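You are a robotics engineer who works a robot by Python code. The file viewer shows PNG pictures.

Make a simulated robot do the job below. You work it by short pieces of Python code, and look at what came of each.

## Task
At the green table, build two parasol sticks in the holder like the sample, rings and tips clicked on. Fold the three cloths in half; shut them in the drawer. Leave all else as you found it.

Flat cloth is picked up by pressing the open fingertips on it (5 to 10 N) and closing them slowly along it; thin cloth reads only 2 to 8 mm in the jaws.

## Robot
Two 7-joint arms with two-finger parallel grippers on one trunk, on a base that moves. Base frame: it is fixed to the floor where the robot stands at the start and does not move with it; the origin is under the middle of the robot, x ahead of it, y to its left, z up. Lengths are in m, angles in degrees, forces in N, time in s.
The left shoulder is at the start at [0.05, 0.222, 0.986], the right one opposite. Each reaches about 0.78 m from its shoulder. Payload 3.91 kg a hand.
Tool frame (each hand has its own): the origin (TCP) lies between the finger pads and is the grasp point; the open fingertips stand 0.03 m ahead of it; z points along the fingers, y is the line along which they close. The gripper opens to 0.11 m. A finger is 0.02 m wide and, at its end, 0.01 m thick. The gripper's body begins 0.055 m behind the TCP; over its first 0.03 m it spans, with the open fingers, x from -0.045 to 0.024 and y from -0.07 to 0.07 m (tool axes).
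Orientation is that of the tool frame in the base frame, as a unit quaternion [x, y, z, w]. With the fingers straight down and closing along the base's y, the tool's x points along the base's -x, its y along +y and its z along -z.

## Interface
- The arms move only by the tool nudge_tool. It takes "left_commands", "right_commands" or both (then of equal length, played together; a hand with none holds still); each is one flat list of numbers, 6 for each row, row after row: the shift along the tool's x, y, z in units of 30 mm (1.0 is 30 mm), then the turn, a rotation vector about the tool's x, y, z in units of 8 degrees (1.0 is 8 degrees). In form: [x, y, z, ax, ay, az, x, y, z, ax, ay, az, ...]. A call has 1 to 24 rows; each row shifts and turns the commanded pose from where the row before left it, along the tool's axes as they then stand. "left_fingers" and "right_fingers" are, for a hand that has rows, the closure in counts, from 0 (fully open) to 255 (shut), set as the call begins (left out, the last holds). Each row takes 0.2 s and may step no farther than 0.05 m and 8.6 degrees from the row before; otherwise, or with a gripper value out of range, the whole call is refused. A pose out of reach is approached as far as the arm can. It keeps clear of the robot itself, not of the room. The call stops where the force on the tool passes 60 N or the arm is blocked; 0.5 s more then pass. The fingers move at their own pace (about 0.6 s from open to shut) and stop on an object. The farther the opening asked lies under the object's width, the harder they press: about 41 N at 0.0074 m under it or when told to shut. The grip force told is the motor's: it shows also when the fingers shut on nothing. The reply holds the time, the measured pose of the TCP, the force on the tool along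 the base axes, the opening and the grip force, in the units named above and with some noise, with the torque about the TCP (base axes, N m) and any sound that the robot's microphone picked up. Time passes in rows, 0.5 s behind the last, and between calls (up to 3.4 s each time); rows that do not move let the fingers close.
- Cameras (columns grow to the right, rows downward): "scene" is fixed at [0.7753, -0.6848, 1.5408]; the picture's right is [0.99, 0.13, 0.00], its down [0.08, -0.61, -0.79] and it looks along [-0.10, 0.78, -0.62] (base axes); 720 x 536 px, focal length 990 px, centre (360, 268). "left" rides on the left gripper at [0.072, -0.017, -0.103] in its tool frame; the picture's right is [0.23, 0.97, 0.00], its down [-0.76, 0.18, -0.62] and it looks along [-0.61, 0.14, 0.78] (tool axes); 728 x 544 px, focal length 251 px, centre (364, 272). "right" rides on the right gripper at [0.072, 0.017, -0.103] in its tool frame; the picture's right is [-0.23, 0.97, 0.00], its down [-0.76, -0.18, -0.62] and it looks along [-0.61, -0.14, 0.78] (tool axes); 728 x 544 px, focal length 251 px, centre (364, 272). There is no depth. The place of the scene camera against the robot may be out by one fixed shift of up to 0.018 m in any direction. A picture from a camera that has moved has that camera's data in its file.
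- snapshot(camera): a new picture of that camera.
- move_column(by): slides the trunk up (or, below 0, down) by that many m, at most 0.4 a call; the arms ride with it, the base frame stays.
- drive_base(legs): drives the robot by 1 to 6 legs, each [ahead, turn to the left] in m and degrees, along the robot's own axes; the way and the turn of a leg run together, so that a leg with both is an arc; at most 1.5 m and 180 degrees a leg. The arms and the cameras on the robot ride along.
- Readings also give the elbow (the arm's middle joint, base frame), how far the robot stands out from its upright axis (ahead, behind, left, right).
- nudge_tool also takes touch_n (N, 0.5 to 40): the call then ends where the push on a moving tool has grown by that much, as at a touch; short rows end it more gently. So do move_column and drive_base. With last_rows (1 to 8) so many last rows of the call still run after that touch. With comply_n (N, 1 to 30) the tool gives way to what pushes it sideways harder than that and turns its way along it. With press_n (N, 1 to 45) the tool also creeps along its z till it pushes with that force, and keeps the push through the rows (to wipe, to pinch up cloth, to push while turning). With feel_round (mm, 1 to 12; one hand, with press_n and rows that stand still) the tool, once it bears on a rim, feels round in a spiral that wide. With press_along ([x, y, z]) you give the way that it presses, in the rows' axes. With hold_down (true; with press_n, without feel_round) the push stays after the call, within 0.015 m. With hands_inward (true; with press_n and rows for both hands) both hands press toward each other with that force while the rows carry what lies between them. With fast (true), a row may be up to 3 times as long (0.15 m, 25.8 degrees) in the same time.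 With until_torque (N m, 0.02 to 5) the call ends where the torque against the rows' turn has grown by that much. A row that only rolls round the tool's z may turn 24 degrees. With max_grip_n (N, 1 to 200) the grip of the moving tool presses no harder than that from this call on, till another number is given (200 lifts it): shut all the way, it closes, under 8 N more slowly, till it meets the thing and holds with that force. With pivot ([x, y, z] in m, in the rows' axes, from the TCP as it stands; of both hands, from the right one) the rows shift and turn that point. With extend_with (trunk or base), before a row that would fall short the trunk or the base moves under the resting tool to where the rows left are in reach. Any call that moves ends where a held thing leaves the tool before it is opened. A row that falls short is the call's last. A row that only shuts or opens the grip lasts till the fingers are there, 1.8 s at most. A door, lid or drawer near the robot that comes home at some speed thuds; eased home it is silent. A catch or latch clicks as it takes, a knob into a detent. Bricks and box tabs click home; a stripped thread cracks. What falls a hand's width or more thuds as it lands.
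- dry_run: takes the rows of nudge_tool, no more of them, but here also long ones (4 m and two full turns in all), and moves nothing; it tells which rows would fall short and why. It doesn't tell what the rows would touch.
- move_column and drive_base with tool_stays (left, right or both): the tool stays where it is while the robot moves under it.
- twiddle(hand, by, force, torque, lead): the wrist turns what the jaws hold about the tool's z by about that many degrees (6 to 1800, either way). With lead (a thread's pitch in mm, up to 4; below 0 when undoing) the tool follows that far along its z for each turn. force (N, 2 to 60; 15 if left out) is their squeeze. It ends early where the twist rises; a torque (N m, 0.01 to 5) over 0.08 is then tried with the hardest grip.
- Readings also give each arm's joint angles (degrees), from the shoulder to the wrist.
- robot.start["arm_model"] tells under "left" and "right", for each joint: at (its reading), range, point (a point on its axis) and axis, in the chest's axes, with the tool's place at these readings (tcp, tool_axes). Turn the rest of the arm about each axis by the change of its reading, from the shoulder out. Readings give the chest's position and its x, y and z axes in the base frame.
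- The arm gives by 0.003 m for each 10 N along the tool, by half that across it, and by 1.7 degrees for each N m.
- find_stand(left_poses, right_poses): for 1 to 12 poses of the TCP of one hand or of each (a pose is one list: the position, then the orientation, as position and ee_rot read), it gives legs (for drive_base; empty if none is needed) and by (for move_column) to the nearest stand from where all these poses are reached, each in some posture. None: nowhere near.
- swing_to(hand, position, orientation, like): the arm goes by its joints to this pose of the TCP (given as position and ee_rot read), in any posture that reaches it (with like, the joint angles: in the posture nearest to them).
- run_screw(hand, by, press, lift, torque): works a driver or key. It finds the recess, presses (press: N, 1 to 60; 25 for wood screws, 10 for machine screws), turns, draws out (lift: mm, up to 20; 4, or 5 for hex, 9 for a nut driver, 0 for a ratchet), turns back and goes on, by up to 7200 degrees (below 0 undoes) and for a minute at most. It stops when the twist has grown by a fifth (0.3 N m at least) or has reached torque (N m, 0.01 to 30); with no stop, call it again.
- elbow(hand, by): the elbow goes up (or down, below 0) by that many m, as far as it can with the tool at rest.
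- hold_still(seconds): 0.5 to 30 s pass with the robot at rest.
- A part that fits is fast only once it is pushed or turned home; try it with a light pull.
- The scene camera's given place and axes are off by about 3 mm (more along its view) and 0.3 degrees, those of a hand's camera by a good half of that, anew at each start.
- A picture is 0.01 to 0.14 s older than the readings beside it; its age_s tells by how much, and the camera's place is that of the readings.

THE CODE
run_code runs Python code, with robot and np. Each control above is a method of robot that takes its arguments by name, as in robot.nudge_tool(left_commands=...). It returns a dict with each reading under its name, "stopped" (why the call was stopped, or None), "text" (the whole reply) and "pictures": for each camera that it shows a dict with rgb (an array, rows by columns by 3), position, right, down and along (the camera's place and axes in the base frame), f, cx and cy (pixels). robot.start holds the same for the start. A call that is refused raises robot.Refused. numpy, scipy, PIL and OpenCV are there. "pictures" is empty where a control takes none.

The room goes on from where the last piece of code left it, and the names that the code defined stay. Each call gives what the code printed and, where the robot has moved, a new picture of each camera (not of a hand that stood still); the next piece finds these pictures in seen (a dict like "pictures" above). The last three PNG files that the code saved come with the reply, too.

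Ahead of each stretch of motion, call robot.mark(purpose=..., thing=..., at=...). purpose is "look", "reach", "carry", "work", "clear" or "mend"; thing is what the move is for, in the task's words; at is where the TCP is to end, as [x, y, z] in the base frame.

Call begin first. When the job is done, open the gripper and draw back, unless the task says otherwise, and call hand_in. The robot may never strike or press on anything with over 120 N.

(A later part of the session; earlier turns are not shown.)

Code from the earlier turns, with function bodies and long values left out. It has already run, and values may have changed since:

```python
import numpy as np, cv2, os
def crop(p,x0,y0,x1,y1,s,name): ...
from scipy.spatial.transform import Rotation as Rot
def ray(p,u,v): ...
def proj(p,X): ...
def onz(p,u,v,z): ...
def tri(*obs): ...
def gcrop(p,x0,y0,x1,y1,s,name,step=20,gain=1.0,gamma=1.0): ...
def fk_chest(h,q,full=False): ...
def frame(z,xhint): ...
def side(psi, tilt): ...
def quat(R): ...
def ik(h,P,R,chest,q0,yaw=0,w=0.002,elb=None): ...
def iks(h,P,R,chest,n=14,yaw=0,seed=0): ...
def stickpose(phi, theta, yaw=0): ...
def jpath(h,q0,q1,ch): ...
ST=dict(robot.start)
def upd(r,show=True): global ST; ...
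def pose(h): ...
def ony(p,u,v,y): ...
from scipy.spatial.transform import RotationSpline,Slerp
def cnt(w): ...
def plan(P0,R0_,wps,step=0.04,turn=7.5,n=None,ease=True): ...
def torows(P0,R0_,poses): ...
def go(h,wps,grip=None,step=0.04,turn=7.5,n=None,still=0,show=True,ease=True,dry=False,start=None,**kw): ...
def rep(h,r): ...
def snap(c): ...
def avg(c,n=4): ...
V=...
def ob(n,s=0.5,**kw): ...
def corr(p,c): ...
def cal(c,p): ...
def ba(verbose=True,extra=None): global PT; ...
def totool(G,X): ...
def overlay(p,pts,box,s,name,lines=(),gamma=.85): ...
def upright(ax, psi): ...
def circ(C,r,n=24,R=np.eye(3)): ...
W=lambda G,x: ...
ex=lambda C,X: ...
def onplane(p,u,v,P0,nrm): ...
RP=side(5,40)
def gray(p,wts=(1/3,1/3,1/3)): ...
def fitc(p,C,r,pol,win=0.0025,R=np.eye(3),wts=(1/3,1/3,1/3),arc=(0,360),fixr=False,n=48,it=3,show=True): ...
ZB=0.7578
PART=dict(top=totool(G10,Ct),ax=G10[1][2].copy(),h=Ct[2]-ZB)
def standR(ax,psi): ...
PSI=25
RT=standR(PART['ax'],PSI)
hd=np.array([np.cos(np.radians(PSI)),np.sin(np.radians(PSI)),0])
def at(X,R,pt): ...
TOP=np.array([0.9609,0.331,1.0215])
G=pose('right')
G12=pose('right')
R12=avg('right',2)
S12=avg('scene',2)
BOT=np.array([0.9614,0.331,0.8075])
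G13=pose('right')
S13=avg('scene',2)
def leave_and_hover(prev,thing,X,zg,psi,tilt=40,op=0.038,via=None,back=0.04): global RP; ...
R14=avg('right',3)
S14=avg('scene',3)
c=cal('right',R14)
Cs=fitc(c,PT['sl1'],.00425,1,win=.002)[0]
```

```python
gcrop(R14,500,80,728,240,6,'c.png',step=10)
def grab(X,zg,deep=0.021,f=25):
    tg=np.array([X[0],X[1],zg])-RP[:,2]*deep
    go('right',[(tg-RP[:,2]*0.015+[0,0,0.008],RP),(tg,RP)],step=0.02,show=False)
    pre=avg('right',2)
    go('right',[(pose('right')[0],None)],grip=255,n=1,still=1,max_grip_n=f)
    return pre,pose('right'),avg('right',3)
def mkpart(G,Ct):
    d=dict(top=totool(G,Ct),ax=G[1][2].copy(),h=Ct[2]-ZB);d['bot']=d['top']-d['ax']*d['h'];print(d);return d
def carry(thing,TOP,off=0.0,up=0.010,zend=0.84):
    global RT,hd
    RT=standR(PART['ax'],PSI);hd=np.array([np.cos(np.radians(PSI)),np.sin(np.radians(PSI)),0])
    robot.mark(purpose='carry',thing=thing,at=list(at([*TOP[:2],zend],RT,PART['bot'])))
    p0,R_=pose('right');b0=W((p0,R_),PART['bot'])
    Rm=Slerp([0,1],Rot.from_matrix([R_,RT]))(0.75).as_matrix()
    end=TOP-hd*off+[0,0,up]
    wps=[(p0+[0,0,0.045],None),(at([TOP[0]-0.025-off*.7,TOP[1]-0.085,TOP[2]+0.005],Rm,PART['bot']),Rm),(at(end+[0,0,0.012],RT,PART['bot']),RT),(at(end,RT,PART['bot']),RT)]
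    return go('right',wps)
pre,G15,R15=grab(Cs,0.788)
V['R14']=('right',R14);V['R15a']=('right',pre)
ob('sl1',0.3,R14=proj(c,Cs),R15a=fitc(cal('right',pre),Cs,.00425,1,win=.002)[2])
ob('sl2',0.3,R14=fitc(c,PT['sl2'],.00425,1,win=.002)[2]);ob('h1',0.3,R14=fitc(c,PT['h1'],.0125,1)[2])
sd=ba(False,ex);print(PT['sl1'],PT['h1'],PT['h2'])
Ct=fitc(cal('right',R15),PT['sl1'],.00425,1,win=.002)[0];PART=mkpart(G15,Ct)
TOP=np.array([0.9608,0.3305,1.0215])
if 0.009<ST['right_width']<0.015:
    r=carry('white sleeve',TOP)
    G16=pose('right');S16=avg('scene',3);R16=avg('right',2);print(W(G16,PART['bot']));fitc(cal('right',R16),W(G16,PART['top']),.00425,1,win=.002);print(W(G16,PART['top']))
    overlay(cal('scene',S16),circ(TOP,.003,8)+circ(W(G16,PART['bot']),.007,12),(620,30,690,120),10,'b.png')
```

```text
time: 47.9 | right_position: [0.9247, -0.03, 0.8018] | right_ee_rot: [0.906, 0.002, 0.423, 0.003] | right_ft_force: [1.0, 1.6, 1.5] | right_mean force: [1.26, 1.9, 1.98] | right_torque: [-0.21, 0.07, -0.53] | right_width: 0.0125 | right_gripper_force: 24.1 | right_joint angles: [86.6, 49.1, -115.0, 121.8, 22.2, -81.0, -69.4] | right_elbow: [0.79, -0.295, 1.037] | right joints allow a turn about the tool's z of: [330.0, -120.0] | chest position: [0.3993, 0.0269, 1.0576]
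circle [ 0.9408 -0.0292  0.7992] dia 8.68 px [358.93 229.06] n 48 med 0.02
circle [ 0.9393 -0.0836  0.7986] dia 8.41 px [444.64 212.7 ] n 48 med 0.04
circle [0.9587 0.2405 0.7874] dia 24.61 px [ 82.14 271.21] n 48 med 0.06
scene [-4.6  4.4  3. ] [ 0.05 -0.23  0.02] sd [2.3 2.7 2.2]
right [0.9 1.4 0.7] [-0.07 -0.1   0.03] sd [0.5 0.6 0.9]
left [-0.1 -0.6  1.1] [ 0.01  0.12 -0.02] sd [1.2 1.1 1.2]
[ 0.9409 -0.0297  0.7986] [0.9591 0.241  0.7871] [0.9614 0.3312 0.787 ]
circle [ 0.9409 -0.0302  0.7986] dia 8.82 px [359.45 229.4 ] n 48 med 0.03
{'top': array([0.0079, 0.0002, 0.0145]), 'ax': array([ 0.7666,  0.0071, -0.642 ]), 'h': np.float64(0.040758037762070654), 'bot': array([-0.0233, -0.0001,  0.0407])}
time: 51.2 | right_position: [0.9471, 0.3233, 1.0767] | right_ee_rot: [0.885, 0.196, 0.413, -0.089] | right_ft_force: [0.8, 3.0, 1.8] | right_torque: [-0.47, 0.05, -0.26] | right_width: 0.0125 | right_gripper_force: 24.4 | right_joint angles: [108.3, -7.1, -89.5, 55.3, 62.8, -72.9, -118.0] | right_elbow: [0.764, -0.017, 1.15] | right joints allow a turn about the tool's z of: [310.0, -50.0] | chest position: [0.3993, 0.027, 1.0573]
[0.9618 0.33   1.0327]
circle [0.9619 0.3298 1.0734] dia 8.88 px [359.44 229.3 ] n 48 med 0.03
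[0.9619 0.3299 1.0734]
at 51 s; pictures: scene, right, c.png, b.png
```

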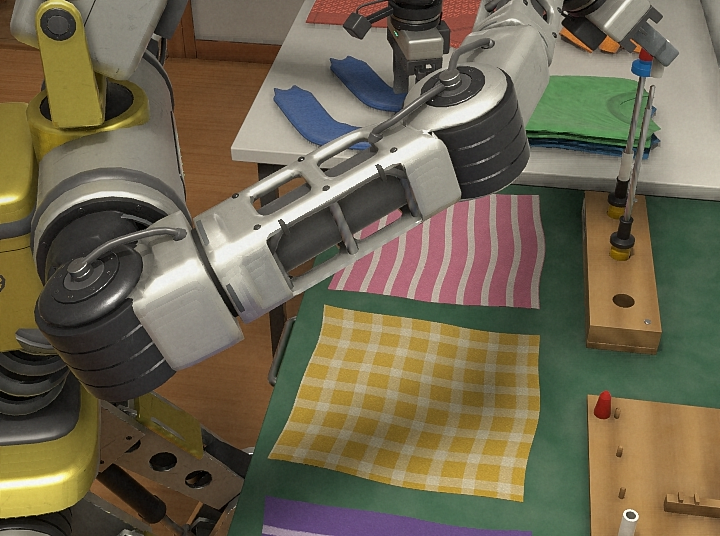

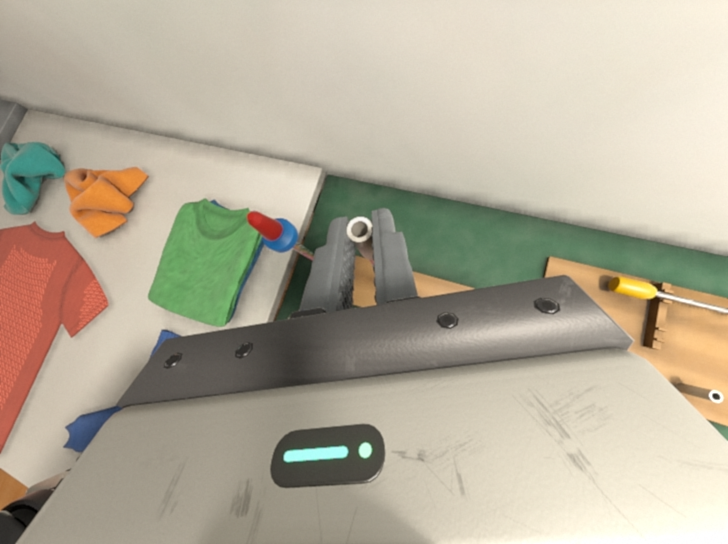

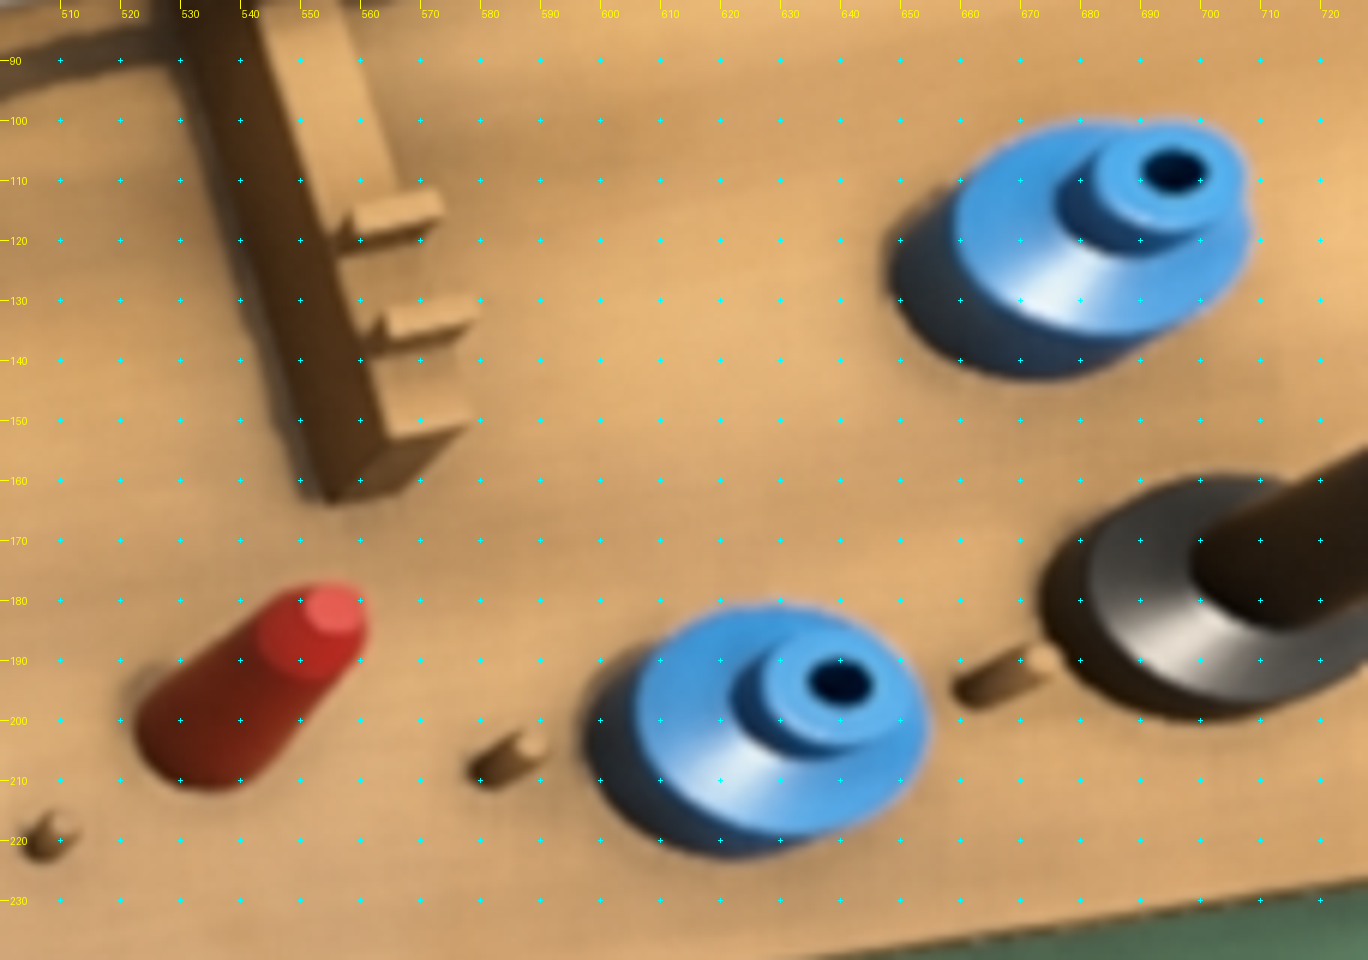

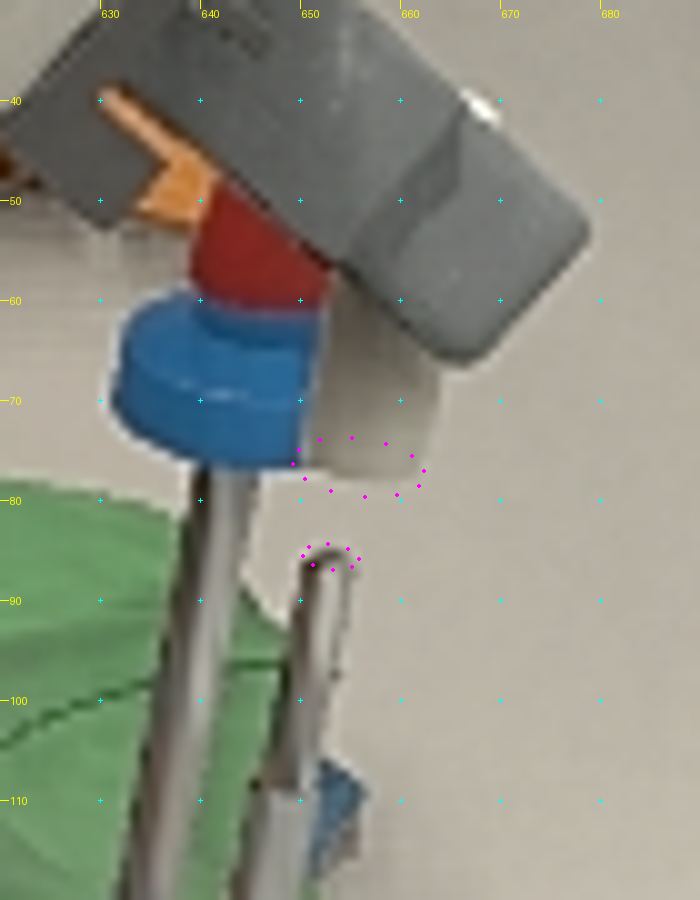

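```python
def thread(TOP,BOT,depth=0.05):
    G=pose('right')
    r=go('right',[(at(TOP+[0,0,0.005],RT,PART['bot']),RT),(at(TOP+[0,0,-depth],RT,PART['bot']),RT)],step=0.005,touch_n=5,ease=False)
    G=pose('right');print(W(G,PART['bot']))
    if r['stopped']:return False
    global RTH;RTH=avg('right',2)
    go('right',[(at(BOT+[0,0,0.012],RT,PART['bot']),RT)],step=0.022)
    r=go('right',[(at(BOT+[0,0,-0.006],RT,PART['bot']),RT)],step=0.004,touch_n=5,ease=False)
    print(W(pose('right'),PART['bot']));return True
TOP=np.array([0.9605,0.3305,1.0215])
ok=thread(TOP,np.array([0.9612,0.331,0.8395]))
gcrop(RTH if ok else avg('right',2),310,170,420,290,7,'a.png',step=10)
gcrop(avg('scene',2),580,150,690,280,7,'b.png',step=10)
```

```text
time: 54.3 | right_position: [0.9462, 0.3232, 1.0158] | right_ee_rot: [0.885, 0.196, 0.412, -0.09] | right_ft_force: [3.1, 1.3, 1.6] | right_torque: [-0.15, 0.33, -0.25] | right_width: 0.0125 | right_gripper_force: 24.1 | right_joint angles: [103.6, -5.2, -94.4, 61.3, 58.7, -69.7, -110.7] | right_elbow: [0.775, -0.023, 1.125] | right joints allow a turn about the tool's z of: [320.0, -60.0] | chest position: [0.3993, 0.0269, 1.0576]
[0.9608 0.33   0.9718]
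time: 56.2 | right_position: [0.9466, 0.3247, 0.8944] | right_ee_rot: [0.883, 0.199, 0.416, -0.088] | right_ft_force: [-0.3, 2.8, 2.4] | right_torque: [-0.28, -0.11, -0.34] | right_width: 0.0125 | right_gripper_force: 24.7 | right_joint angles: [92.8, -5.8, -103.3, 63.0, 48.1, -62.4, -100.0] | right_elbow: [0.782, -0.019, 1.067] | right joints allow a turn about the tool's z of: [290.0, -80.0] | chest position: [0.3992, 0.0269, 1.057]
time: 57.8 | right_position: [0.9466, 0.3248, 0.8846] | right_ee_rot: [0.882, 0.198, 0.418, -0.088] | right_ft_force: [2.0, 1.4, 3.2] | right_torque: [-0.31, 0.2, -0.1] | right_width: 0.0125 | right_gripper_force: 24.4 | right_joint angles: [91.6, -6.0, -103.9, 62.7, 46.6, -61.8, -98.9] | right_elbow: [0.781, -0.018, 1.0611] | right joints allow a turn about the tool's z of: [280.0, -80.0] | chest position: [0.3993, 0.0269, 1.057] | stopped in row 5 (right hand): the force on the tool changed by as much as was asked; the commanded pose now lies on the row's line, as far along as the tool got
STOPPED stopped in row 5 (right hand): the force on the tool changed by as much as was asked; the commanded pose now lies on the row's line, as far along as the tool got
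[0.9618 0.3315 0.8408]
at 58 s; pictures: scene, right, a.png, b.png
```

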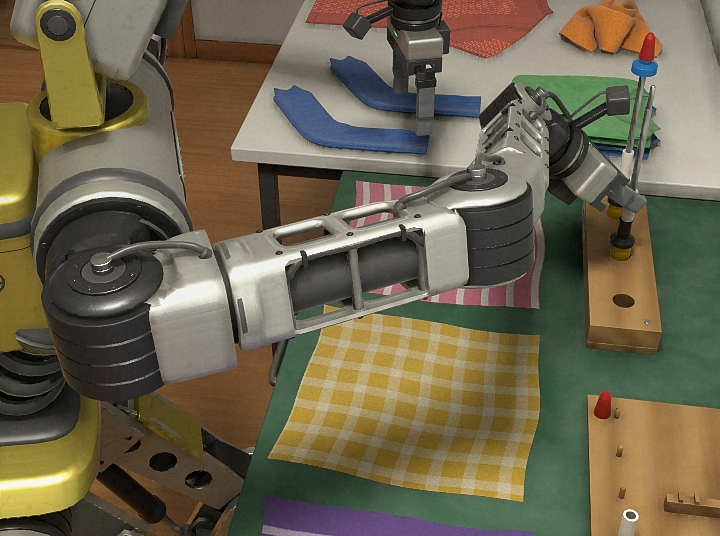

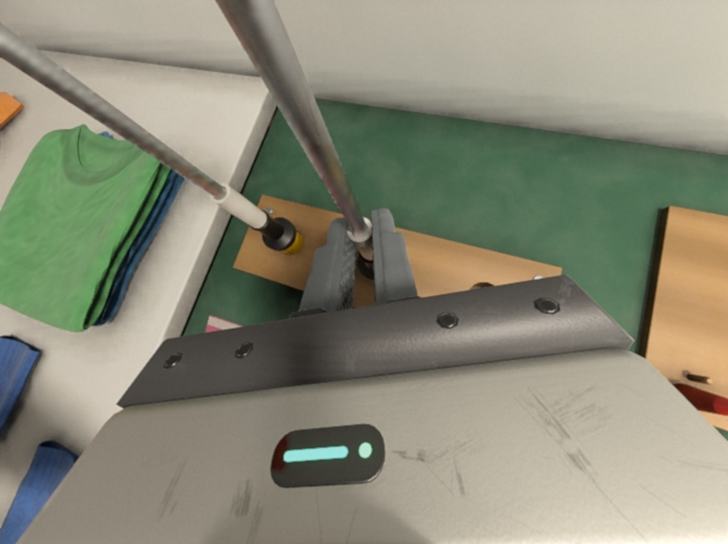

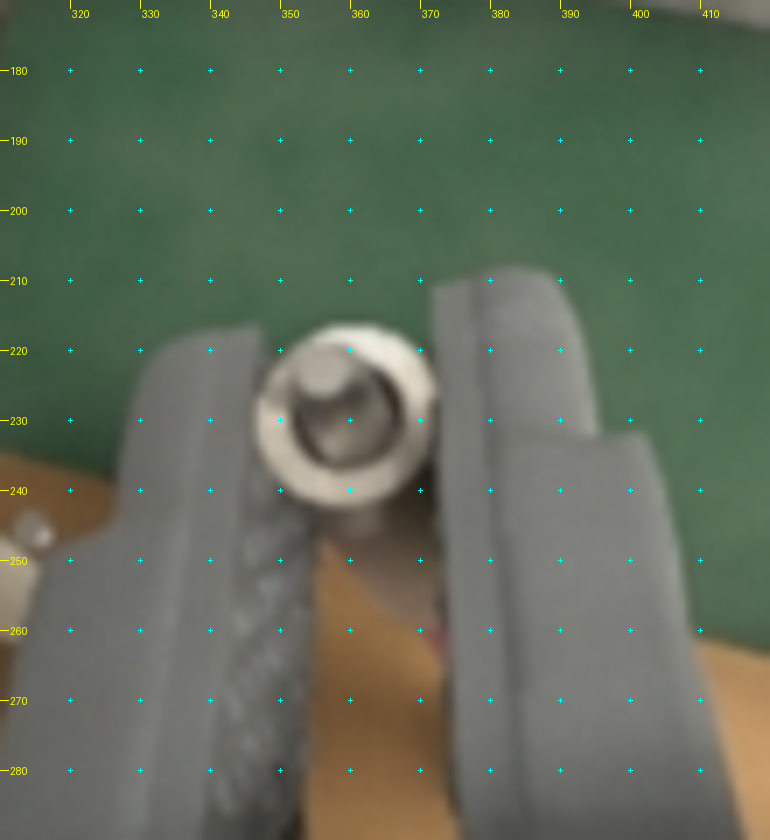

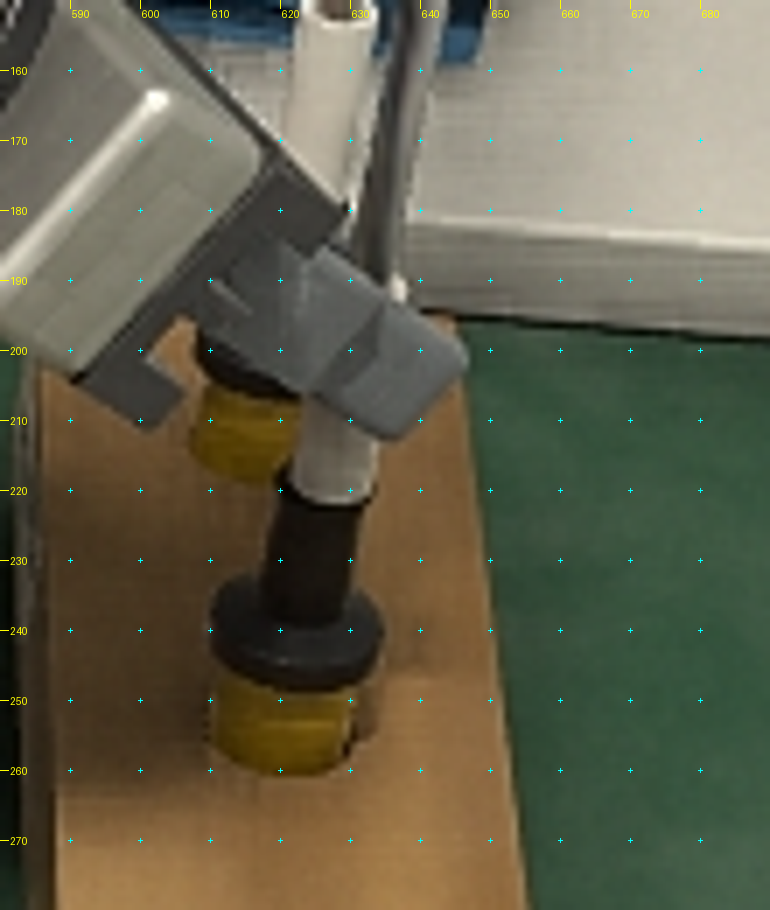

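```python
C=lambda v:cal(*V[v])
ob('ring1',0.4,R14=(640,193.7));ob('tip2',0.5,R14=(555.8,181.5))
ob('pegA',0.6,R14=(588.3,204),R2=(481,71),R3=(484.8,74.5),R4=(448,24.5))
ob('pegB',0.7,R14=(673.8,190),R1=(267.5,48))
ob('ring2',0.5,R14=(695.7,108.6),R1=(224.7,32))
sd=ba(False,ex)
for n in('ring1','ring2','tip2','pegA','pegB'):print(n,PT[n],sd[n])
print('pegA foot',onz(C('R14'),581.5,208.5,.7585),'pegB foot',onz(C('R14'),662.5,195.5,.7585))
print('run2 top',onz(C('R1'),234.5,26,.7925),'run2 flange',onz(C('R14'),707,178,.7635))
c=C('R14')
fitc(c,PT['ring1'],.003,1,win=.0012);fitc(c,PT['ring1'],.007,0,win=.0015,arc=(30,200))
for z in(.766,.768,.770):fitc(c,[*PT['ring1'][:2],z],.0145,0,win=.002,wts=(-1,0,1),arc=(0,360))
for z in(.757,.759):fitc(c,[*PT['ring1'][:2],z],.0145,1,win=.002,arc=(40,170))
print('tip1',tri((C('sc'),605.7,393),(C('R14'),235,272.5),(C('R1'),340.5,255.5)))
gcrop(R14,215,240,290,300,10,'a.png',step=10)
```

```text
scene [-4.7  4.3  3.2] [ 0.04 -0.22  0.02] sd [2.3 2.7 2.2]
right [0.9 1.4 0.7] [-0.07 -0.12  0.03] sd [0.5 0.6 0.9]
left [-0.2 -0.6  1.2] [ 0.01  0.12 -0.02] sd [1.2 1.1 1.2]
ring1 [ 0.9334 -0.2174  0.7759] [0.0007 0.0005 0.0008]
ring2 [ 0.9871 -0.2698  0.7756] [0.0009 0.0007 0.0009]
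tip2 [ 0.9493 -0.1614  0.7889] [0.0008 0.0005 0.0009]
pegA [ 0.9362 -0.1918  0.7664] [0.0007 0.0005 0.0009]
pegB [ 0.9339 -0.2454  0.7671] [0.0009 0.0008 0.001 ]
pegA foot [ 0.936  -0.192   0.7585] pegB foot [ 0.9341 -0.2459  0.7585]
run2 top [ 0.941  -0.2703  0.7925] run2 flange [ 0.9391 -0.271   0.7635]
circle [ 0.9331 -0.2173  0.7759] dia 5.89 px [640.09 193.87] n 48 med 0.06
circle [ 0.9326 -0.2164  0.7759] dia 13.59 px [638.77 194.75] n 48 med 0.03
circle [ 0.9333 -0.2186  0.766 ] dia 30.22 px [629.77 199.75] n 48 med 0.11
circle [ 0.9327 -0.2169  0.768 ] dia 29.92 px [629.77 199.75] n 48 med 0.11
circle [ 0.9321 -0.2151  0.77  ] dia 29.62 px [629.77 199.75] n 48 med 0.11
circle [ 0.9344 -0.22    0.757 ] dia 32.14 px [621.31 203.51] n 48 med 0.07
circle [ 0.9338 -0.2183  0.759 ] dia 31.86 px [621.32 203.49] n 48 med 0.07
tip1 (array([0.929 , 0.0828, 0.7878]), [array([0.3, 0.4]), array([ 0.9, -0.1]), array([0.1, 0.5])])
at 58 s; pictures: a.png
```

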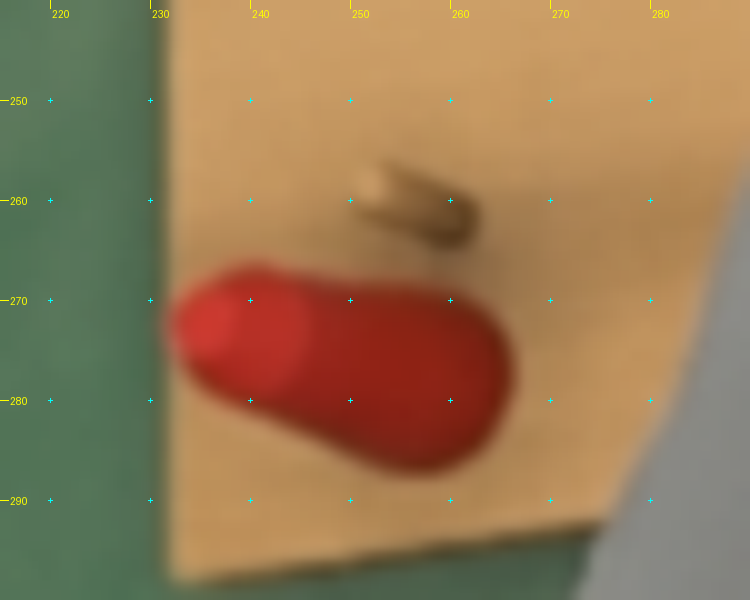

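```python
ZB=0.759
r=leave_and_hover('white sleeve','blue ring',PT['ring1'],0.775,35,op=0.038)
R17=avg('right',3);S17=avg('scene',3);c=cal('right',R17)
Cr=fitc(c,PT['ring1'],.003,1,win=.0015)[0]
overlay(c,circ([*Cr[:2],.7675],.015)+[PT['pegA'],PT['pegB']],(290,150,480,300),5,'a.png')
overlay(cal('scene',S17),circ(TOP,.003,8),(600,70,690,270),5,'b.png')
```

```text
time: 62.5 | right_position: [0.904, -0.2378, 0.8357] | right_ee_rot: [0.864, 0.271, 0.405, -0.125] | right_ft_force: [1.2, 2.0, 2.0] | right_torque: [-0.18, 0.1, -0.19] | right_width: 0.0374 | right_gripper_force: 0.0 | right_joint angles: [61.5, 106.6, -89.1, 121.6, 75.5, -13.3, -172.0] | right_elbow: [0.567, -0.458, 1.089] | right joints allow a turn about the tool's z of: [350.0, -180.0] | chest position: [0.3993, 0.0269, 1.0571]
circle [ 0.9331 -0.2176  0.7759] dia 5.96 px [369.58 231.74] n 48 med 0.02
at 62 s; pictures: scene, right, a.png, b.png
```

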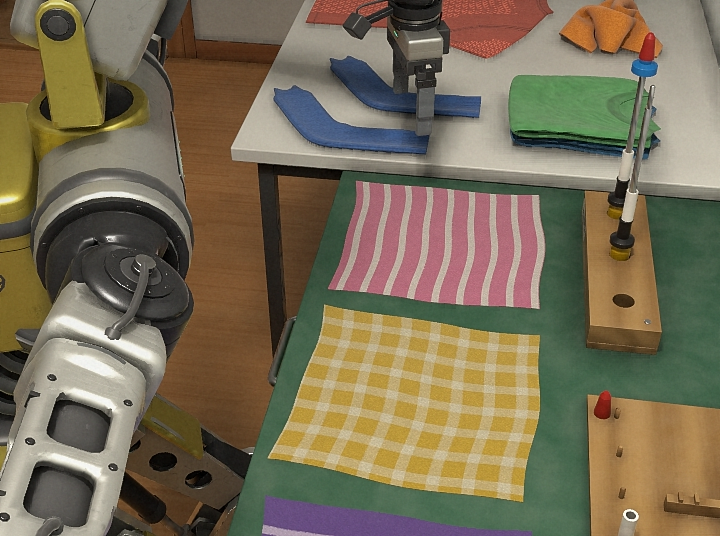

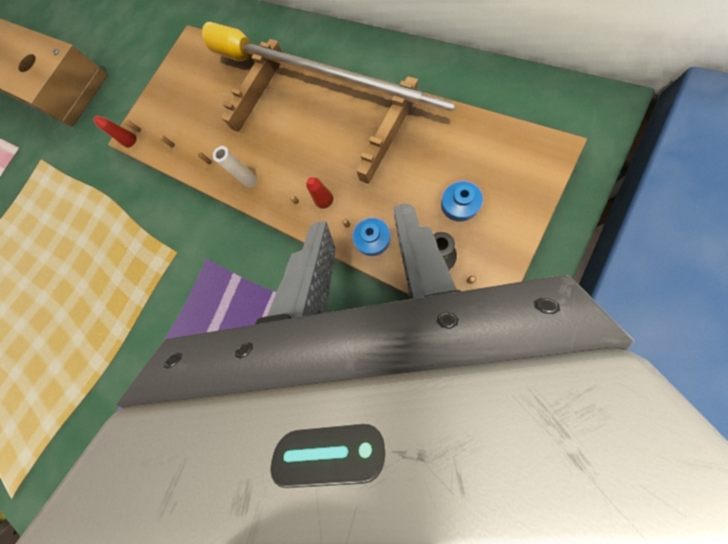

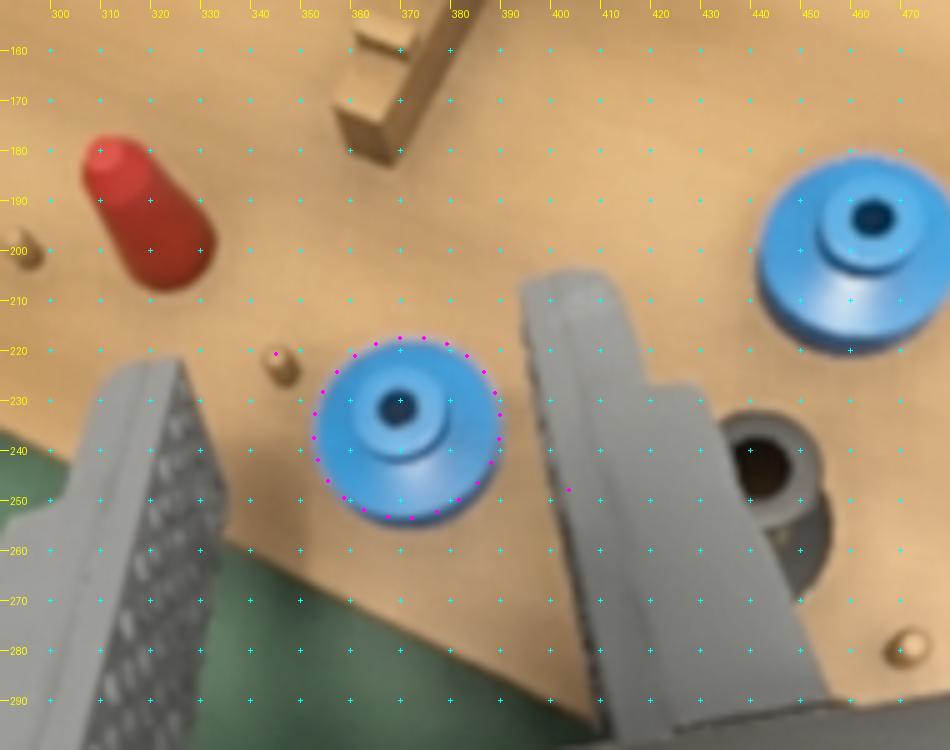

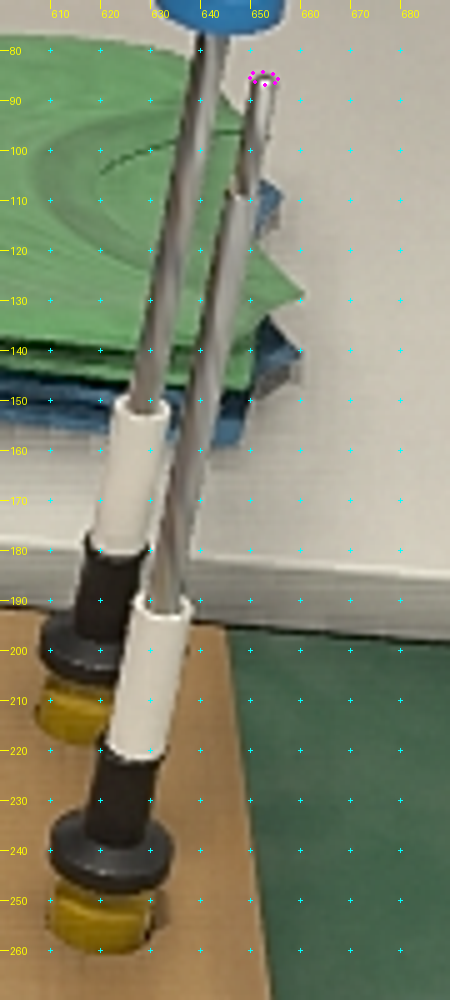

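```python
V['R17']=('right',R17)
ob('ring1',0.3,R17=proj(c,Cr));ob('ring2',0.3,R17=fitc(c,PT['ring2'],.003,1,win=.0015)[2]);ob('tip2',0.5,R17=(311,180.7))
ob('sl2',0.4,R17=fitc(c,PT['sl2'],.00425,1,win=.002)[2])
sd=ba(False,ex)
for n in('ring1','ring2','tip2'):print(n,PT[n],sd[n])
print('run2',fitc(cal('right',R17),[0.941,-0.2703,.7925],.00425,1,win=.002,arc=(-170,30)))
tg=np.array([*Cr[:2],0.775])-RP[:,2]*0.019
go('right',[(tg-RP[:,2]*0.015+[0,0,0.008],RP),(tg,RP),(tg+[0,0,.045],RP),([0.92,0.2,1.05],side(27,40)),([0.945,0.323,1.06],side(25,40))],dry=True,step=0.06)
q=ST['right_joint angles']
print(ik('right',tg,RP,np.array(ST['chest position']),q,yaw=19.9))
```

```text
circle [ 0.9869 -0.2698  0.7756] dia 5.94 px [464.63 193.72] n 48 med 0.03
circle [ 0.939  -0.084   0.7986] dia 8.24 px [220.46 153.94] n 48 med 0.06
scene [-4.9  4.3  3.1] [ 0.04 -0.21  0.02] sd [2.3 2.7 2.1]
right [0.9 1.4 0.7] [-0.06 -0.12  0.04] sd [0.4 0.6 0.8]
left [-0.2 -0.6  1.2] [ 0.01  0.12 -0.02] sd [1.1 1.1 1.2]
ring1 [ 0.9334 -0.2175  0.7758] [0.0006 0.0004 0.0008]
ring2 [ 0.9871 -0.2698  0.7757] [0.0007 0.0005 0.0009]
tip2 [ 0.9492 -0.1614  0.7891] [0.0006 0.0004 0.0008]
circle [ 0.9398 -0.2699  0.7925] dia 8.6 px [441.39 243.77] n 48 med 0.01
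run2 (array([ 0.9398, -0.2699,  0.7925]), np.float64(0.004302209123970739), array([441.3905, 243.7656]))
14 rows every row is in reach
(array([  68.1573,   97.9997, -101.4339,  115.1097,   53.971 ,   -9.8916,
       -153.392 ]), np.float64(1.9047183882077695e-05), np.float64(0.011874664608691226), array([ 0.6026, -0.4521,  1.0616]))
at 62 s; pictures: scene
```

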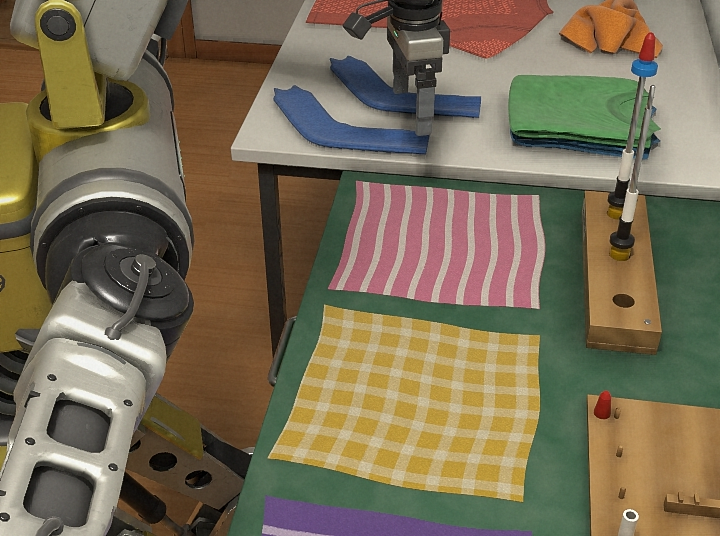

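```python
G=pose('right');c=cal('right',R17)
for uv in[(394,207),(413,208),(419.5,227),(430,227.5),(455,290)]:
    print(uv,totool(G,onplane(c,*uv,W(G,[0.01,0,0]),G[1][:,0])))
```

```text
(394, 207) [0.01   0.0202 0.0277]
(413, 208) [0.01   0.0298 0.0217]
(419.5, 227) [0.01   0.0297 0.001 ]
(430, 227.5) [ 0.01    0.0341 -0.0013]
(455, 290) [ 0.01    0.0337 -0.043 ]
at 62 s; pictures: none, as the robot has not moved
```

```python
pre,G18,R18=grab(Cr,0.775,deep=0.019,f=200)
V['R18a']=('right',pre)
ob('ring1',0.3,R18a=fitc(cal('right',pre),Cr,.003,1,win=.0015)[2]);sd=ba(False,ex);print(PT['ring1'])
c=cal('right',R18);Ct=fitc(c,PT['ring1'],.003,1,win=.0015)[0];PART=mkpart(G18,Ct)
overlay(c,circ([*Ct[:2],.7675],.015),(290,150,480,300),5,'a.png')
```

```text
time: 64.4 | right_position: [0.9207, -0.226, 0.7872] | right_ee_rot: [0.865, 0.275, 0.4, -0.127] | right_ft_force: [0.1, 2.6, 1.2] | right_mean force: [0.17, 2.5, 1.16] | right_torque: [-0.2, -0.07, -0.23] | right_width: 0.0289 | right_gripper_force: 41.7 | right_joint angles: [65.0, 98.0, -98.4, 115.1, 55.9, -9.7, -155.2] | right_elbow: [0.603, -0.452, 1.064] | right joints allow a turn about the tool's z of: [350.0, -180.0] | chest position: [0.3993, 0.0269, 1.0571]
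circle [ 0.9331 -0.218   0.7759] dia 6.18 px [363.41 236.48] n 48 med 0.03
scene [-5.1  4.3  2.9] [ 0.05 -0.2   0.02] sd [2.2 2.7 2.1]
right [0.9 1.3 0.6] [-0.07 -0.12  0.05] sd [0.4 0.5 0.8]
left [-0.1 -0.5  1.2] [ 0.01  0.12 -0.02] sd [1.1 1.1 1.2]
[ 0.9334 -0.2176  0.7758]
circle [ 0.9336 -0.2174  0.7758] dia 6.25 px [362.7  235.25] n 48 med 0.03
{'top': array([0.0014, 0.0004, 0.0193]), 'ax': array([ 0.7619,  0.0003, -0.6477]), 'h': np.float64(0.016771328647154027), 'bot': array([-0.0114,  0.0004,  0.0301])}
at 64 s; pictures: scene, right, a.png
```

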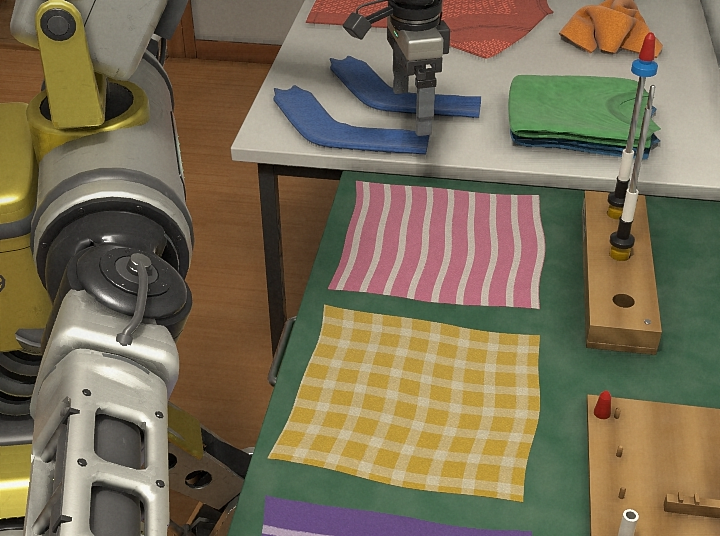

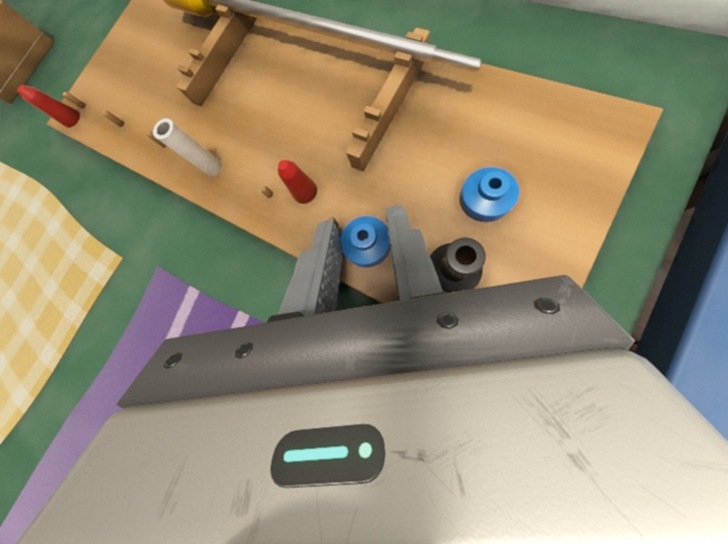

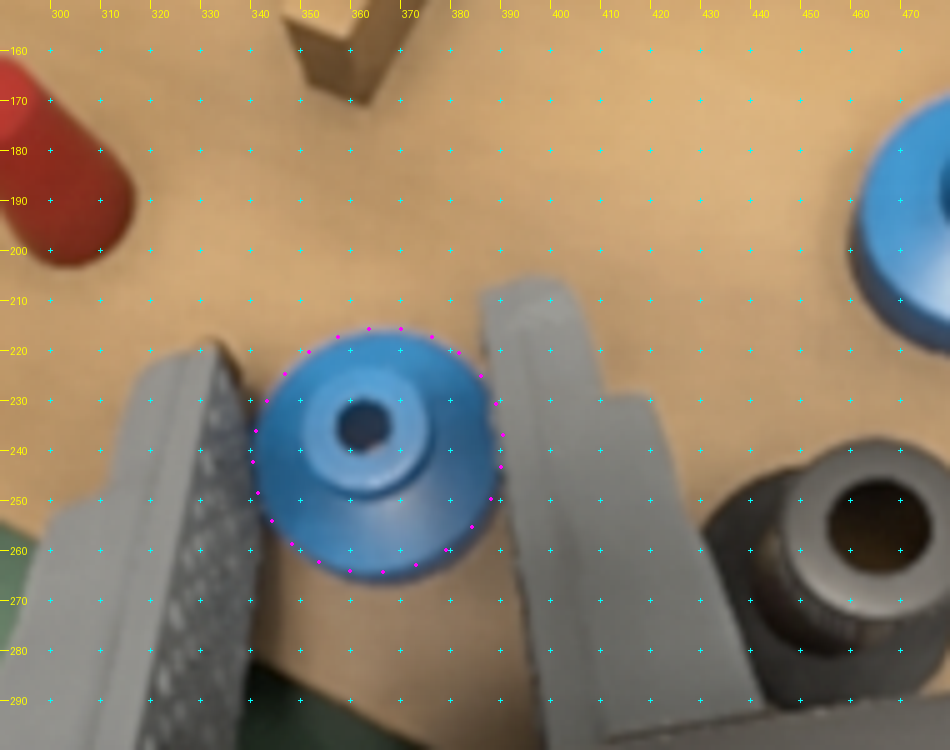

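```python
r=carry('blue ring',TOP,off=0.035,up=0.008,zend=0.993)
G19=pose('right');R19=avg('right',4);S19=avg('scene',4);c=cal('right',R19)
fitc(c,W(G19,PART['top']),.003,1,win=.0015);print(W(G19,PART['top']))
overlay(c,circ(TOP,.00275,10)+circ(W(G19,PART['top'])-[0,0,.0083],.015),(320,170,420,280),9,'a.png')
overlay(cal('scene',S19),circ(TOP,.003,8)+circ(W(G19,PART['bot']),.015),(590,40,680,120),10,'b.png')
```

```text
time: 68.4 | right_position: [0.9154, 0.3088, 1.0597] | right_ee_rot: [0.885, 0.197, 0.412, -0.092] | right_ft_force: [0.4, 2.3, 2.1] | right_torque: [-0.2, -0.09, -0.28] | right_width: 0.0289 | right_gripper_force: 41.0 | right_joint angles: [98.0, -3.4, -75.6, 69.5, 46.9, -84.9, -115.4] | right_elbow: [0.784, -0.031, 1.103] | right joints allow a turn about the tool's z of: [310.0, -60.0] | chest position: [0.3994, 0.0269, 1.0572]
circle [0.9297 0.3152 1.0484] dia 6.36 px [362.6  235.16] n 48 med 0.03
[0.9297 0.3151 1.0484]
at 68 s; pictures: scene, right, a.png, b.png
```

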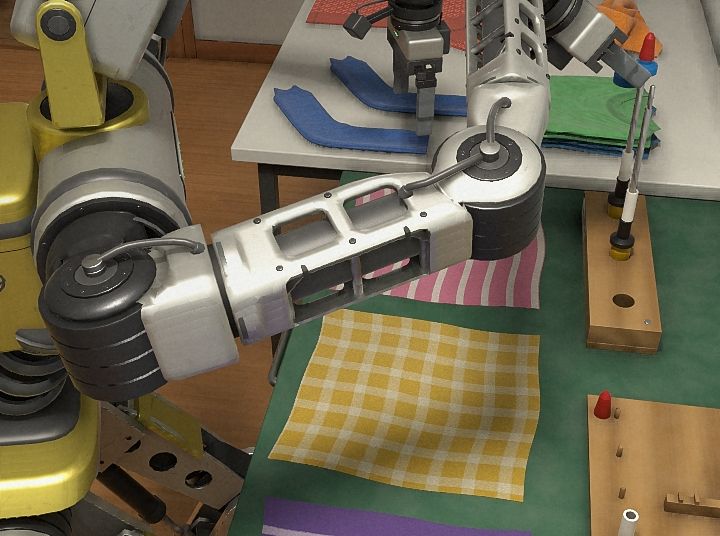

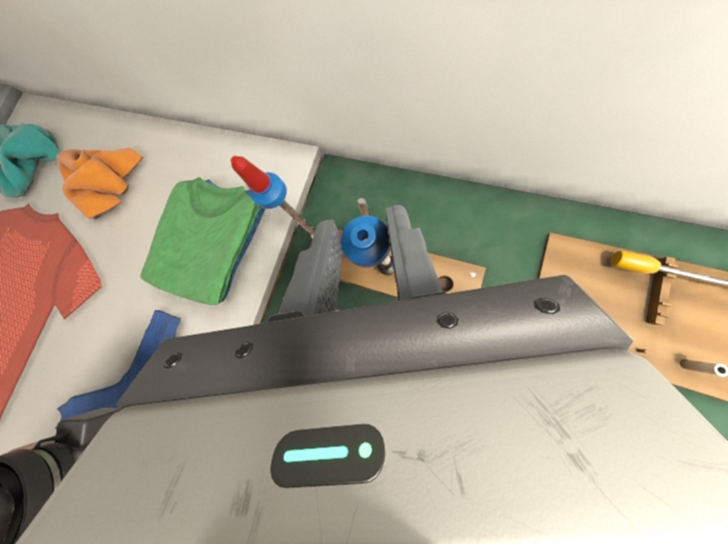

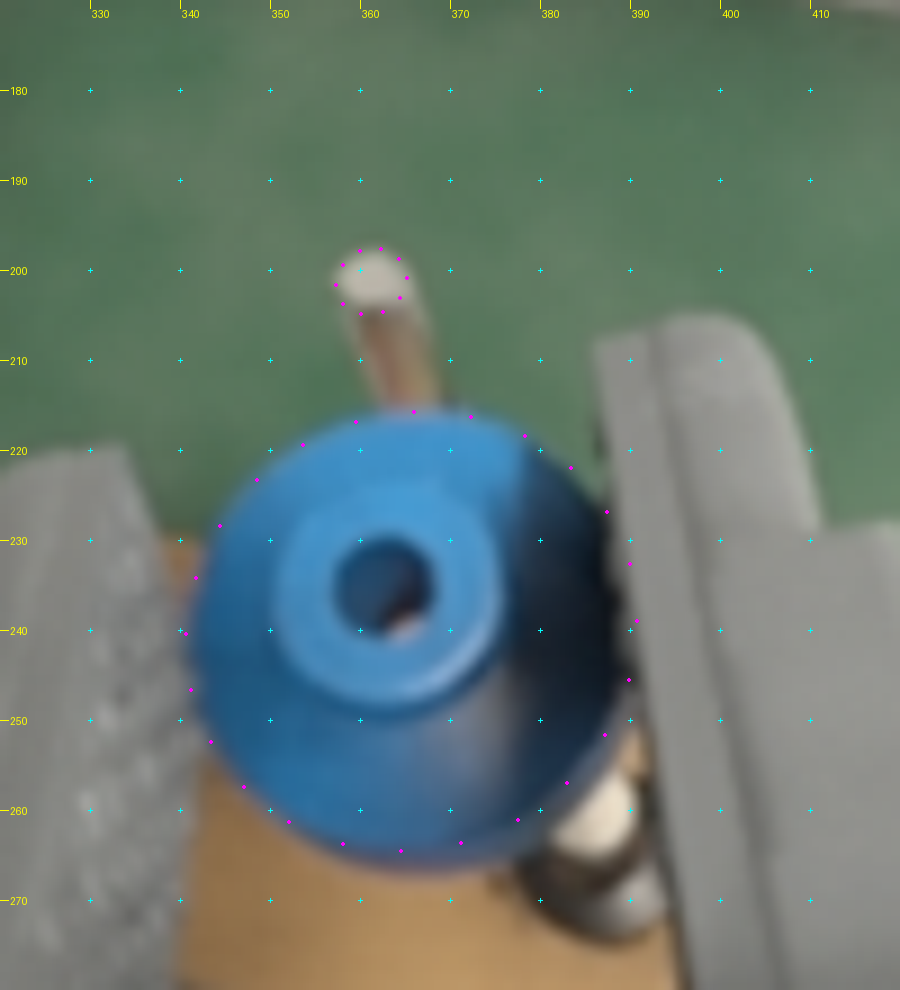

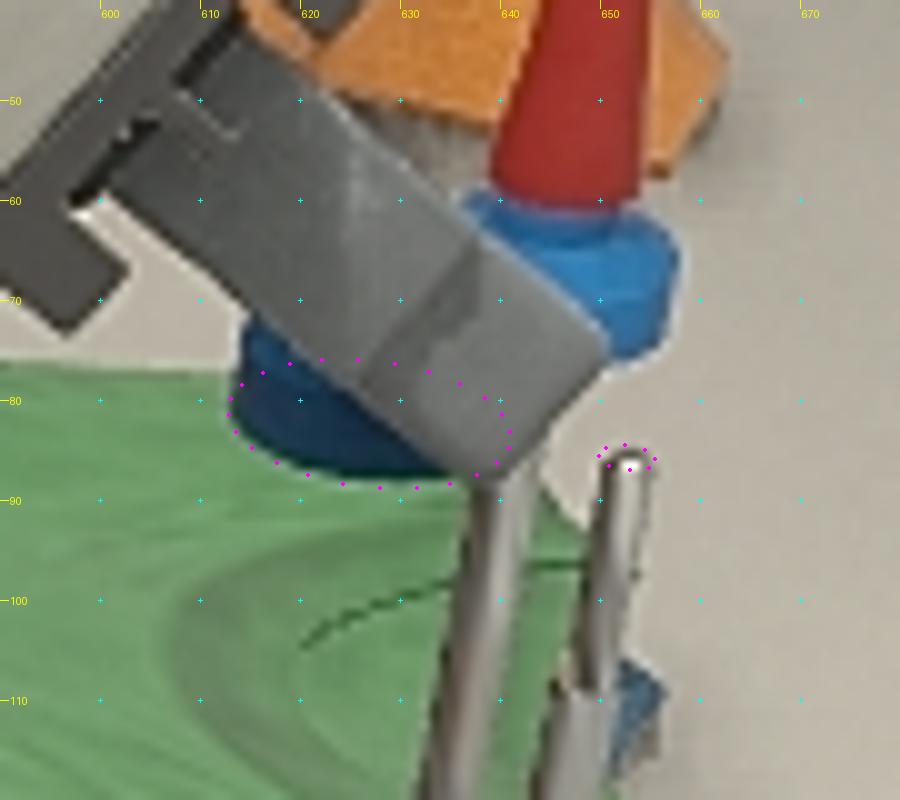

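```python
cp=cal('right',pre)
for cc,Gx in((cp,G18),(c,G19)):
    X=W(Gx,PART['top']);A=fitc(cc,X,.003,1,win=.0015,show=False)[0];B=fitc(cc,X-[0,0,.0083],.0149,-1,win=.002,wts=(-.5,-.5,1),arc=(-35,85),fixr=True,show=False)[0]
    print(totool(Gx,A),totool(Gx,B))
T=fitc(c,TOP,.0026,-1,win=.0012)[0]
TOP=np.array([T[0],T[1],1.0215])
go('right',[(at(TOP+[0,0,0.007],RT,PART['bot']),RT)],step=0.02,show=False)
print(W(pose('right'),PART['bot']))
r=go('right',[(at(TOP+[0,0,0.003],RT,PART['bot']),RT),(at(TOP+[0,0,-0.032],RT,PART['bot']),RT)],step=0.003,touch_n=6,ease=False)
G20=pose('right');print(W(G20,PART['bot']))
gcrop(avg('right',2),320,170,420,280,8,'a.png',step=10)
gcrop(avg('scene',2),610,50,690,130,10,'b.png',step=10)
```

```text
[0.0009 0.0006 0.0187] [-0.0055  0.0006  0.024 ]
[0.0014 0.0003 0.0193] [-0.0049  0.0003  0.0247]
circle [0.9607 0.3306 1.0215] dia 4.4 px [361.22 200.94] n 48 med 0.12
[0.9611 0.3303 1.0281]
time: 72.8 | right_position: [0.9457, 0.3244, 1.0225] | right_ee_rot: [0.886, 0.194, 0.411, -0.091] | right_ft_force: [1.9, 2.8, 5.5] | right_torque: [-0.3, 0.12, -0.15] | right_width: 0.0289 | right_gripper_force: 41.7 | right_joint angles: [94.4, -6.4, -77.6, 60.4, 44.2, -77.9, -117.9] | right_elbow: [0.779, -0.016, 1.084] | right joints allow a turn about the tool's z of: [310.0, -60.0] | chest position: [0.3991, 0.0268, 1.0571] | stopped in row 13 (right hand): the force on the tool changed by as much as was asked; the commanded pose now lies on the row's line, as far along as the tool got
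STOPPED stopped in row 13 (right hand): the force on the tool changed by as much as was asked; the commanded pose now lies on the row's line, as far along as the tool got
[0.96   0.3306 0.9943]
at 73 s; pictures: scene, right, a.png, b.png
```

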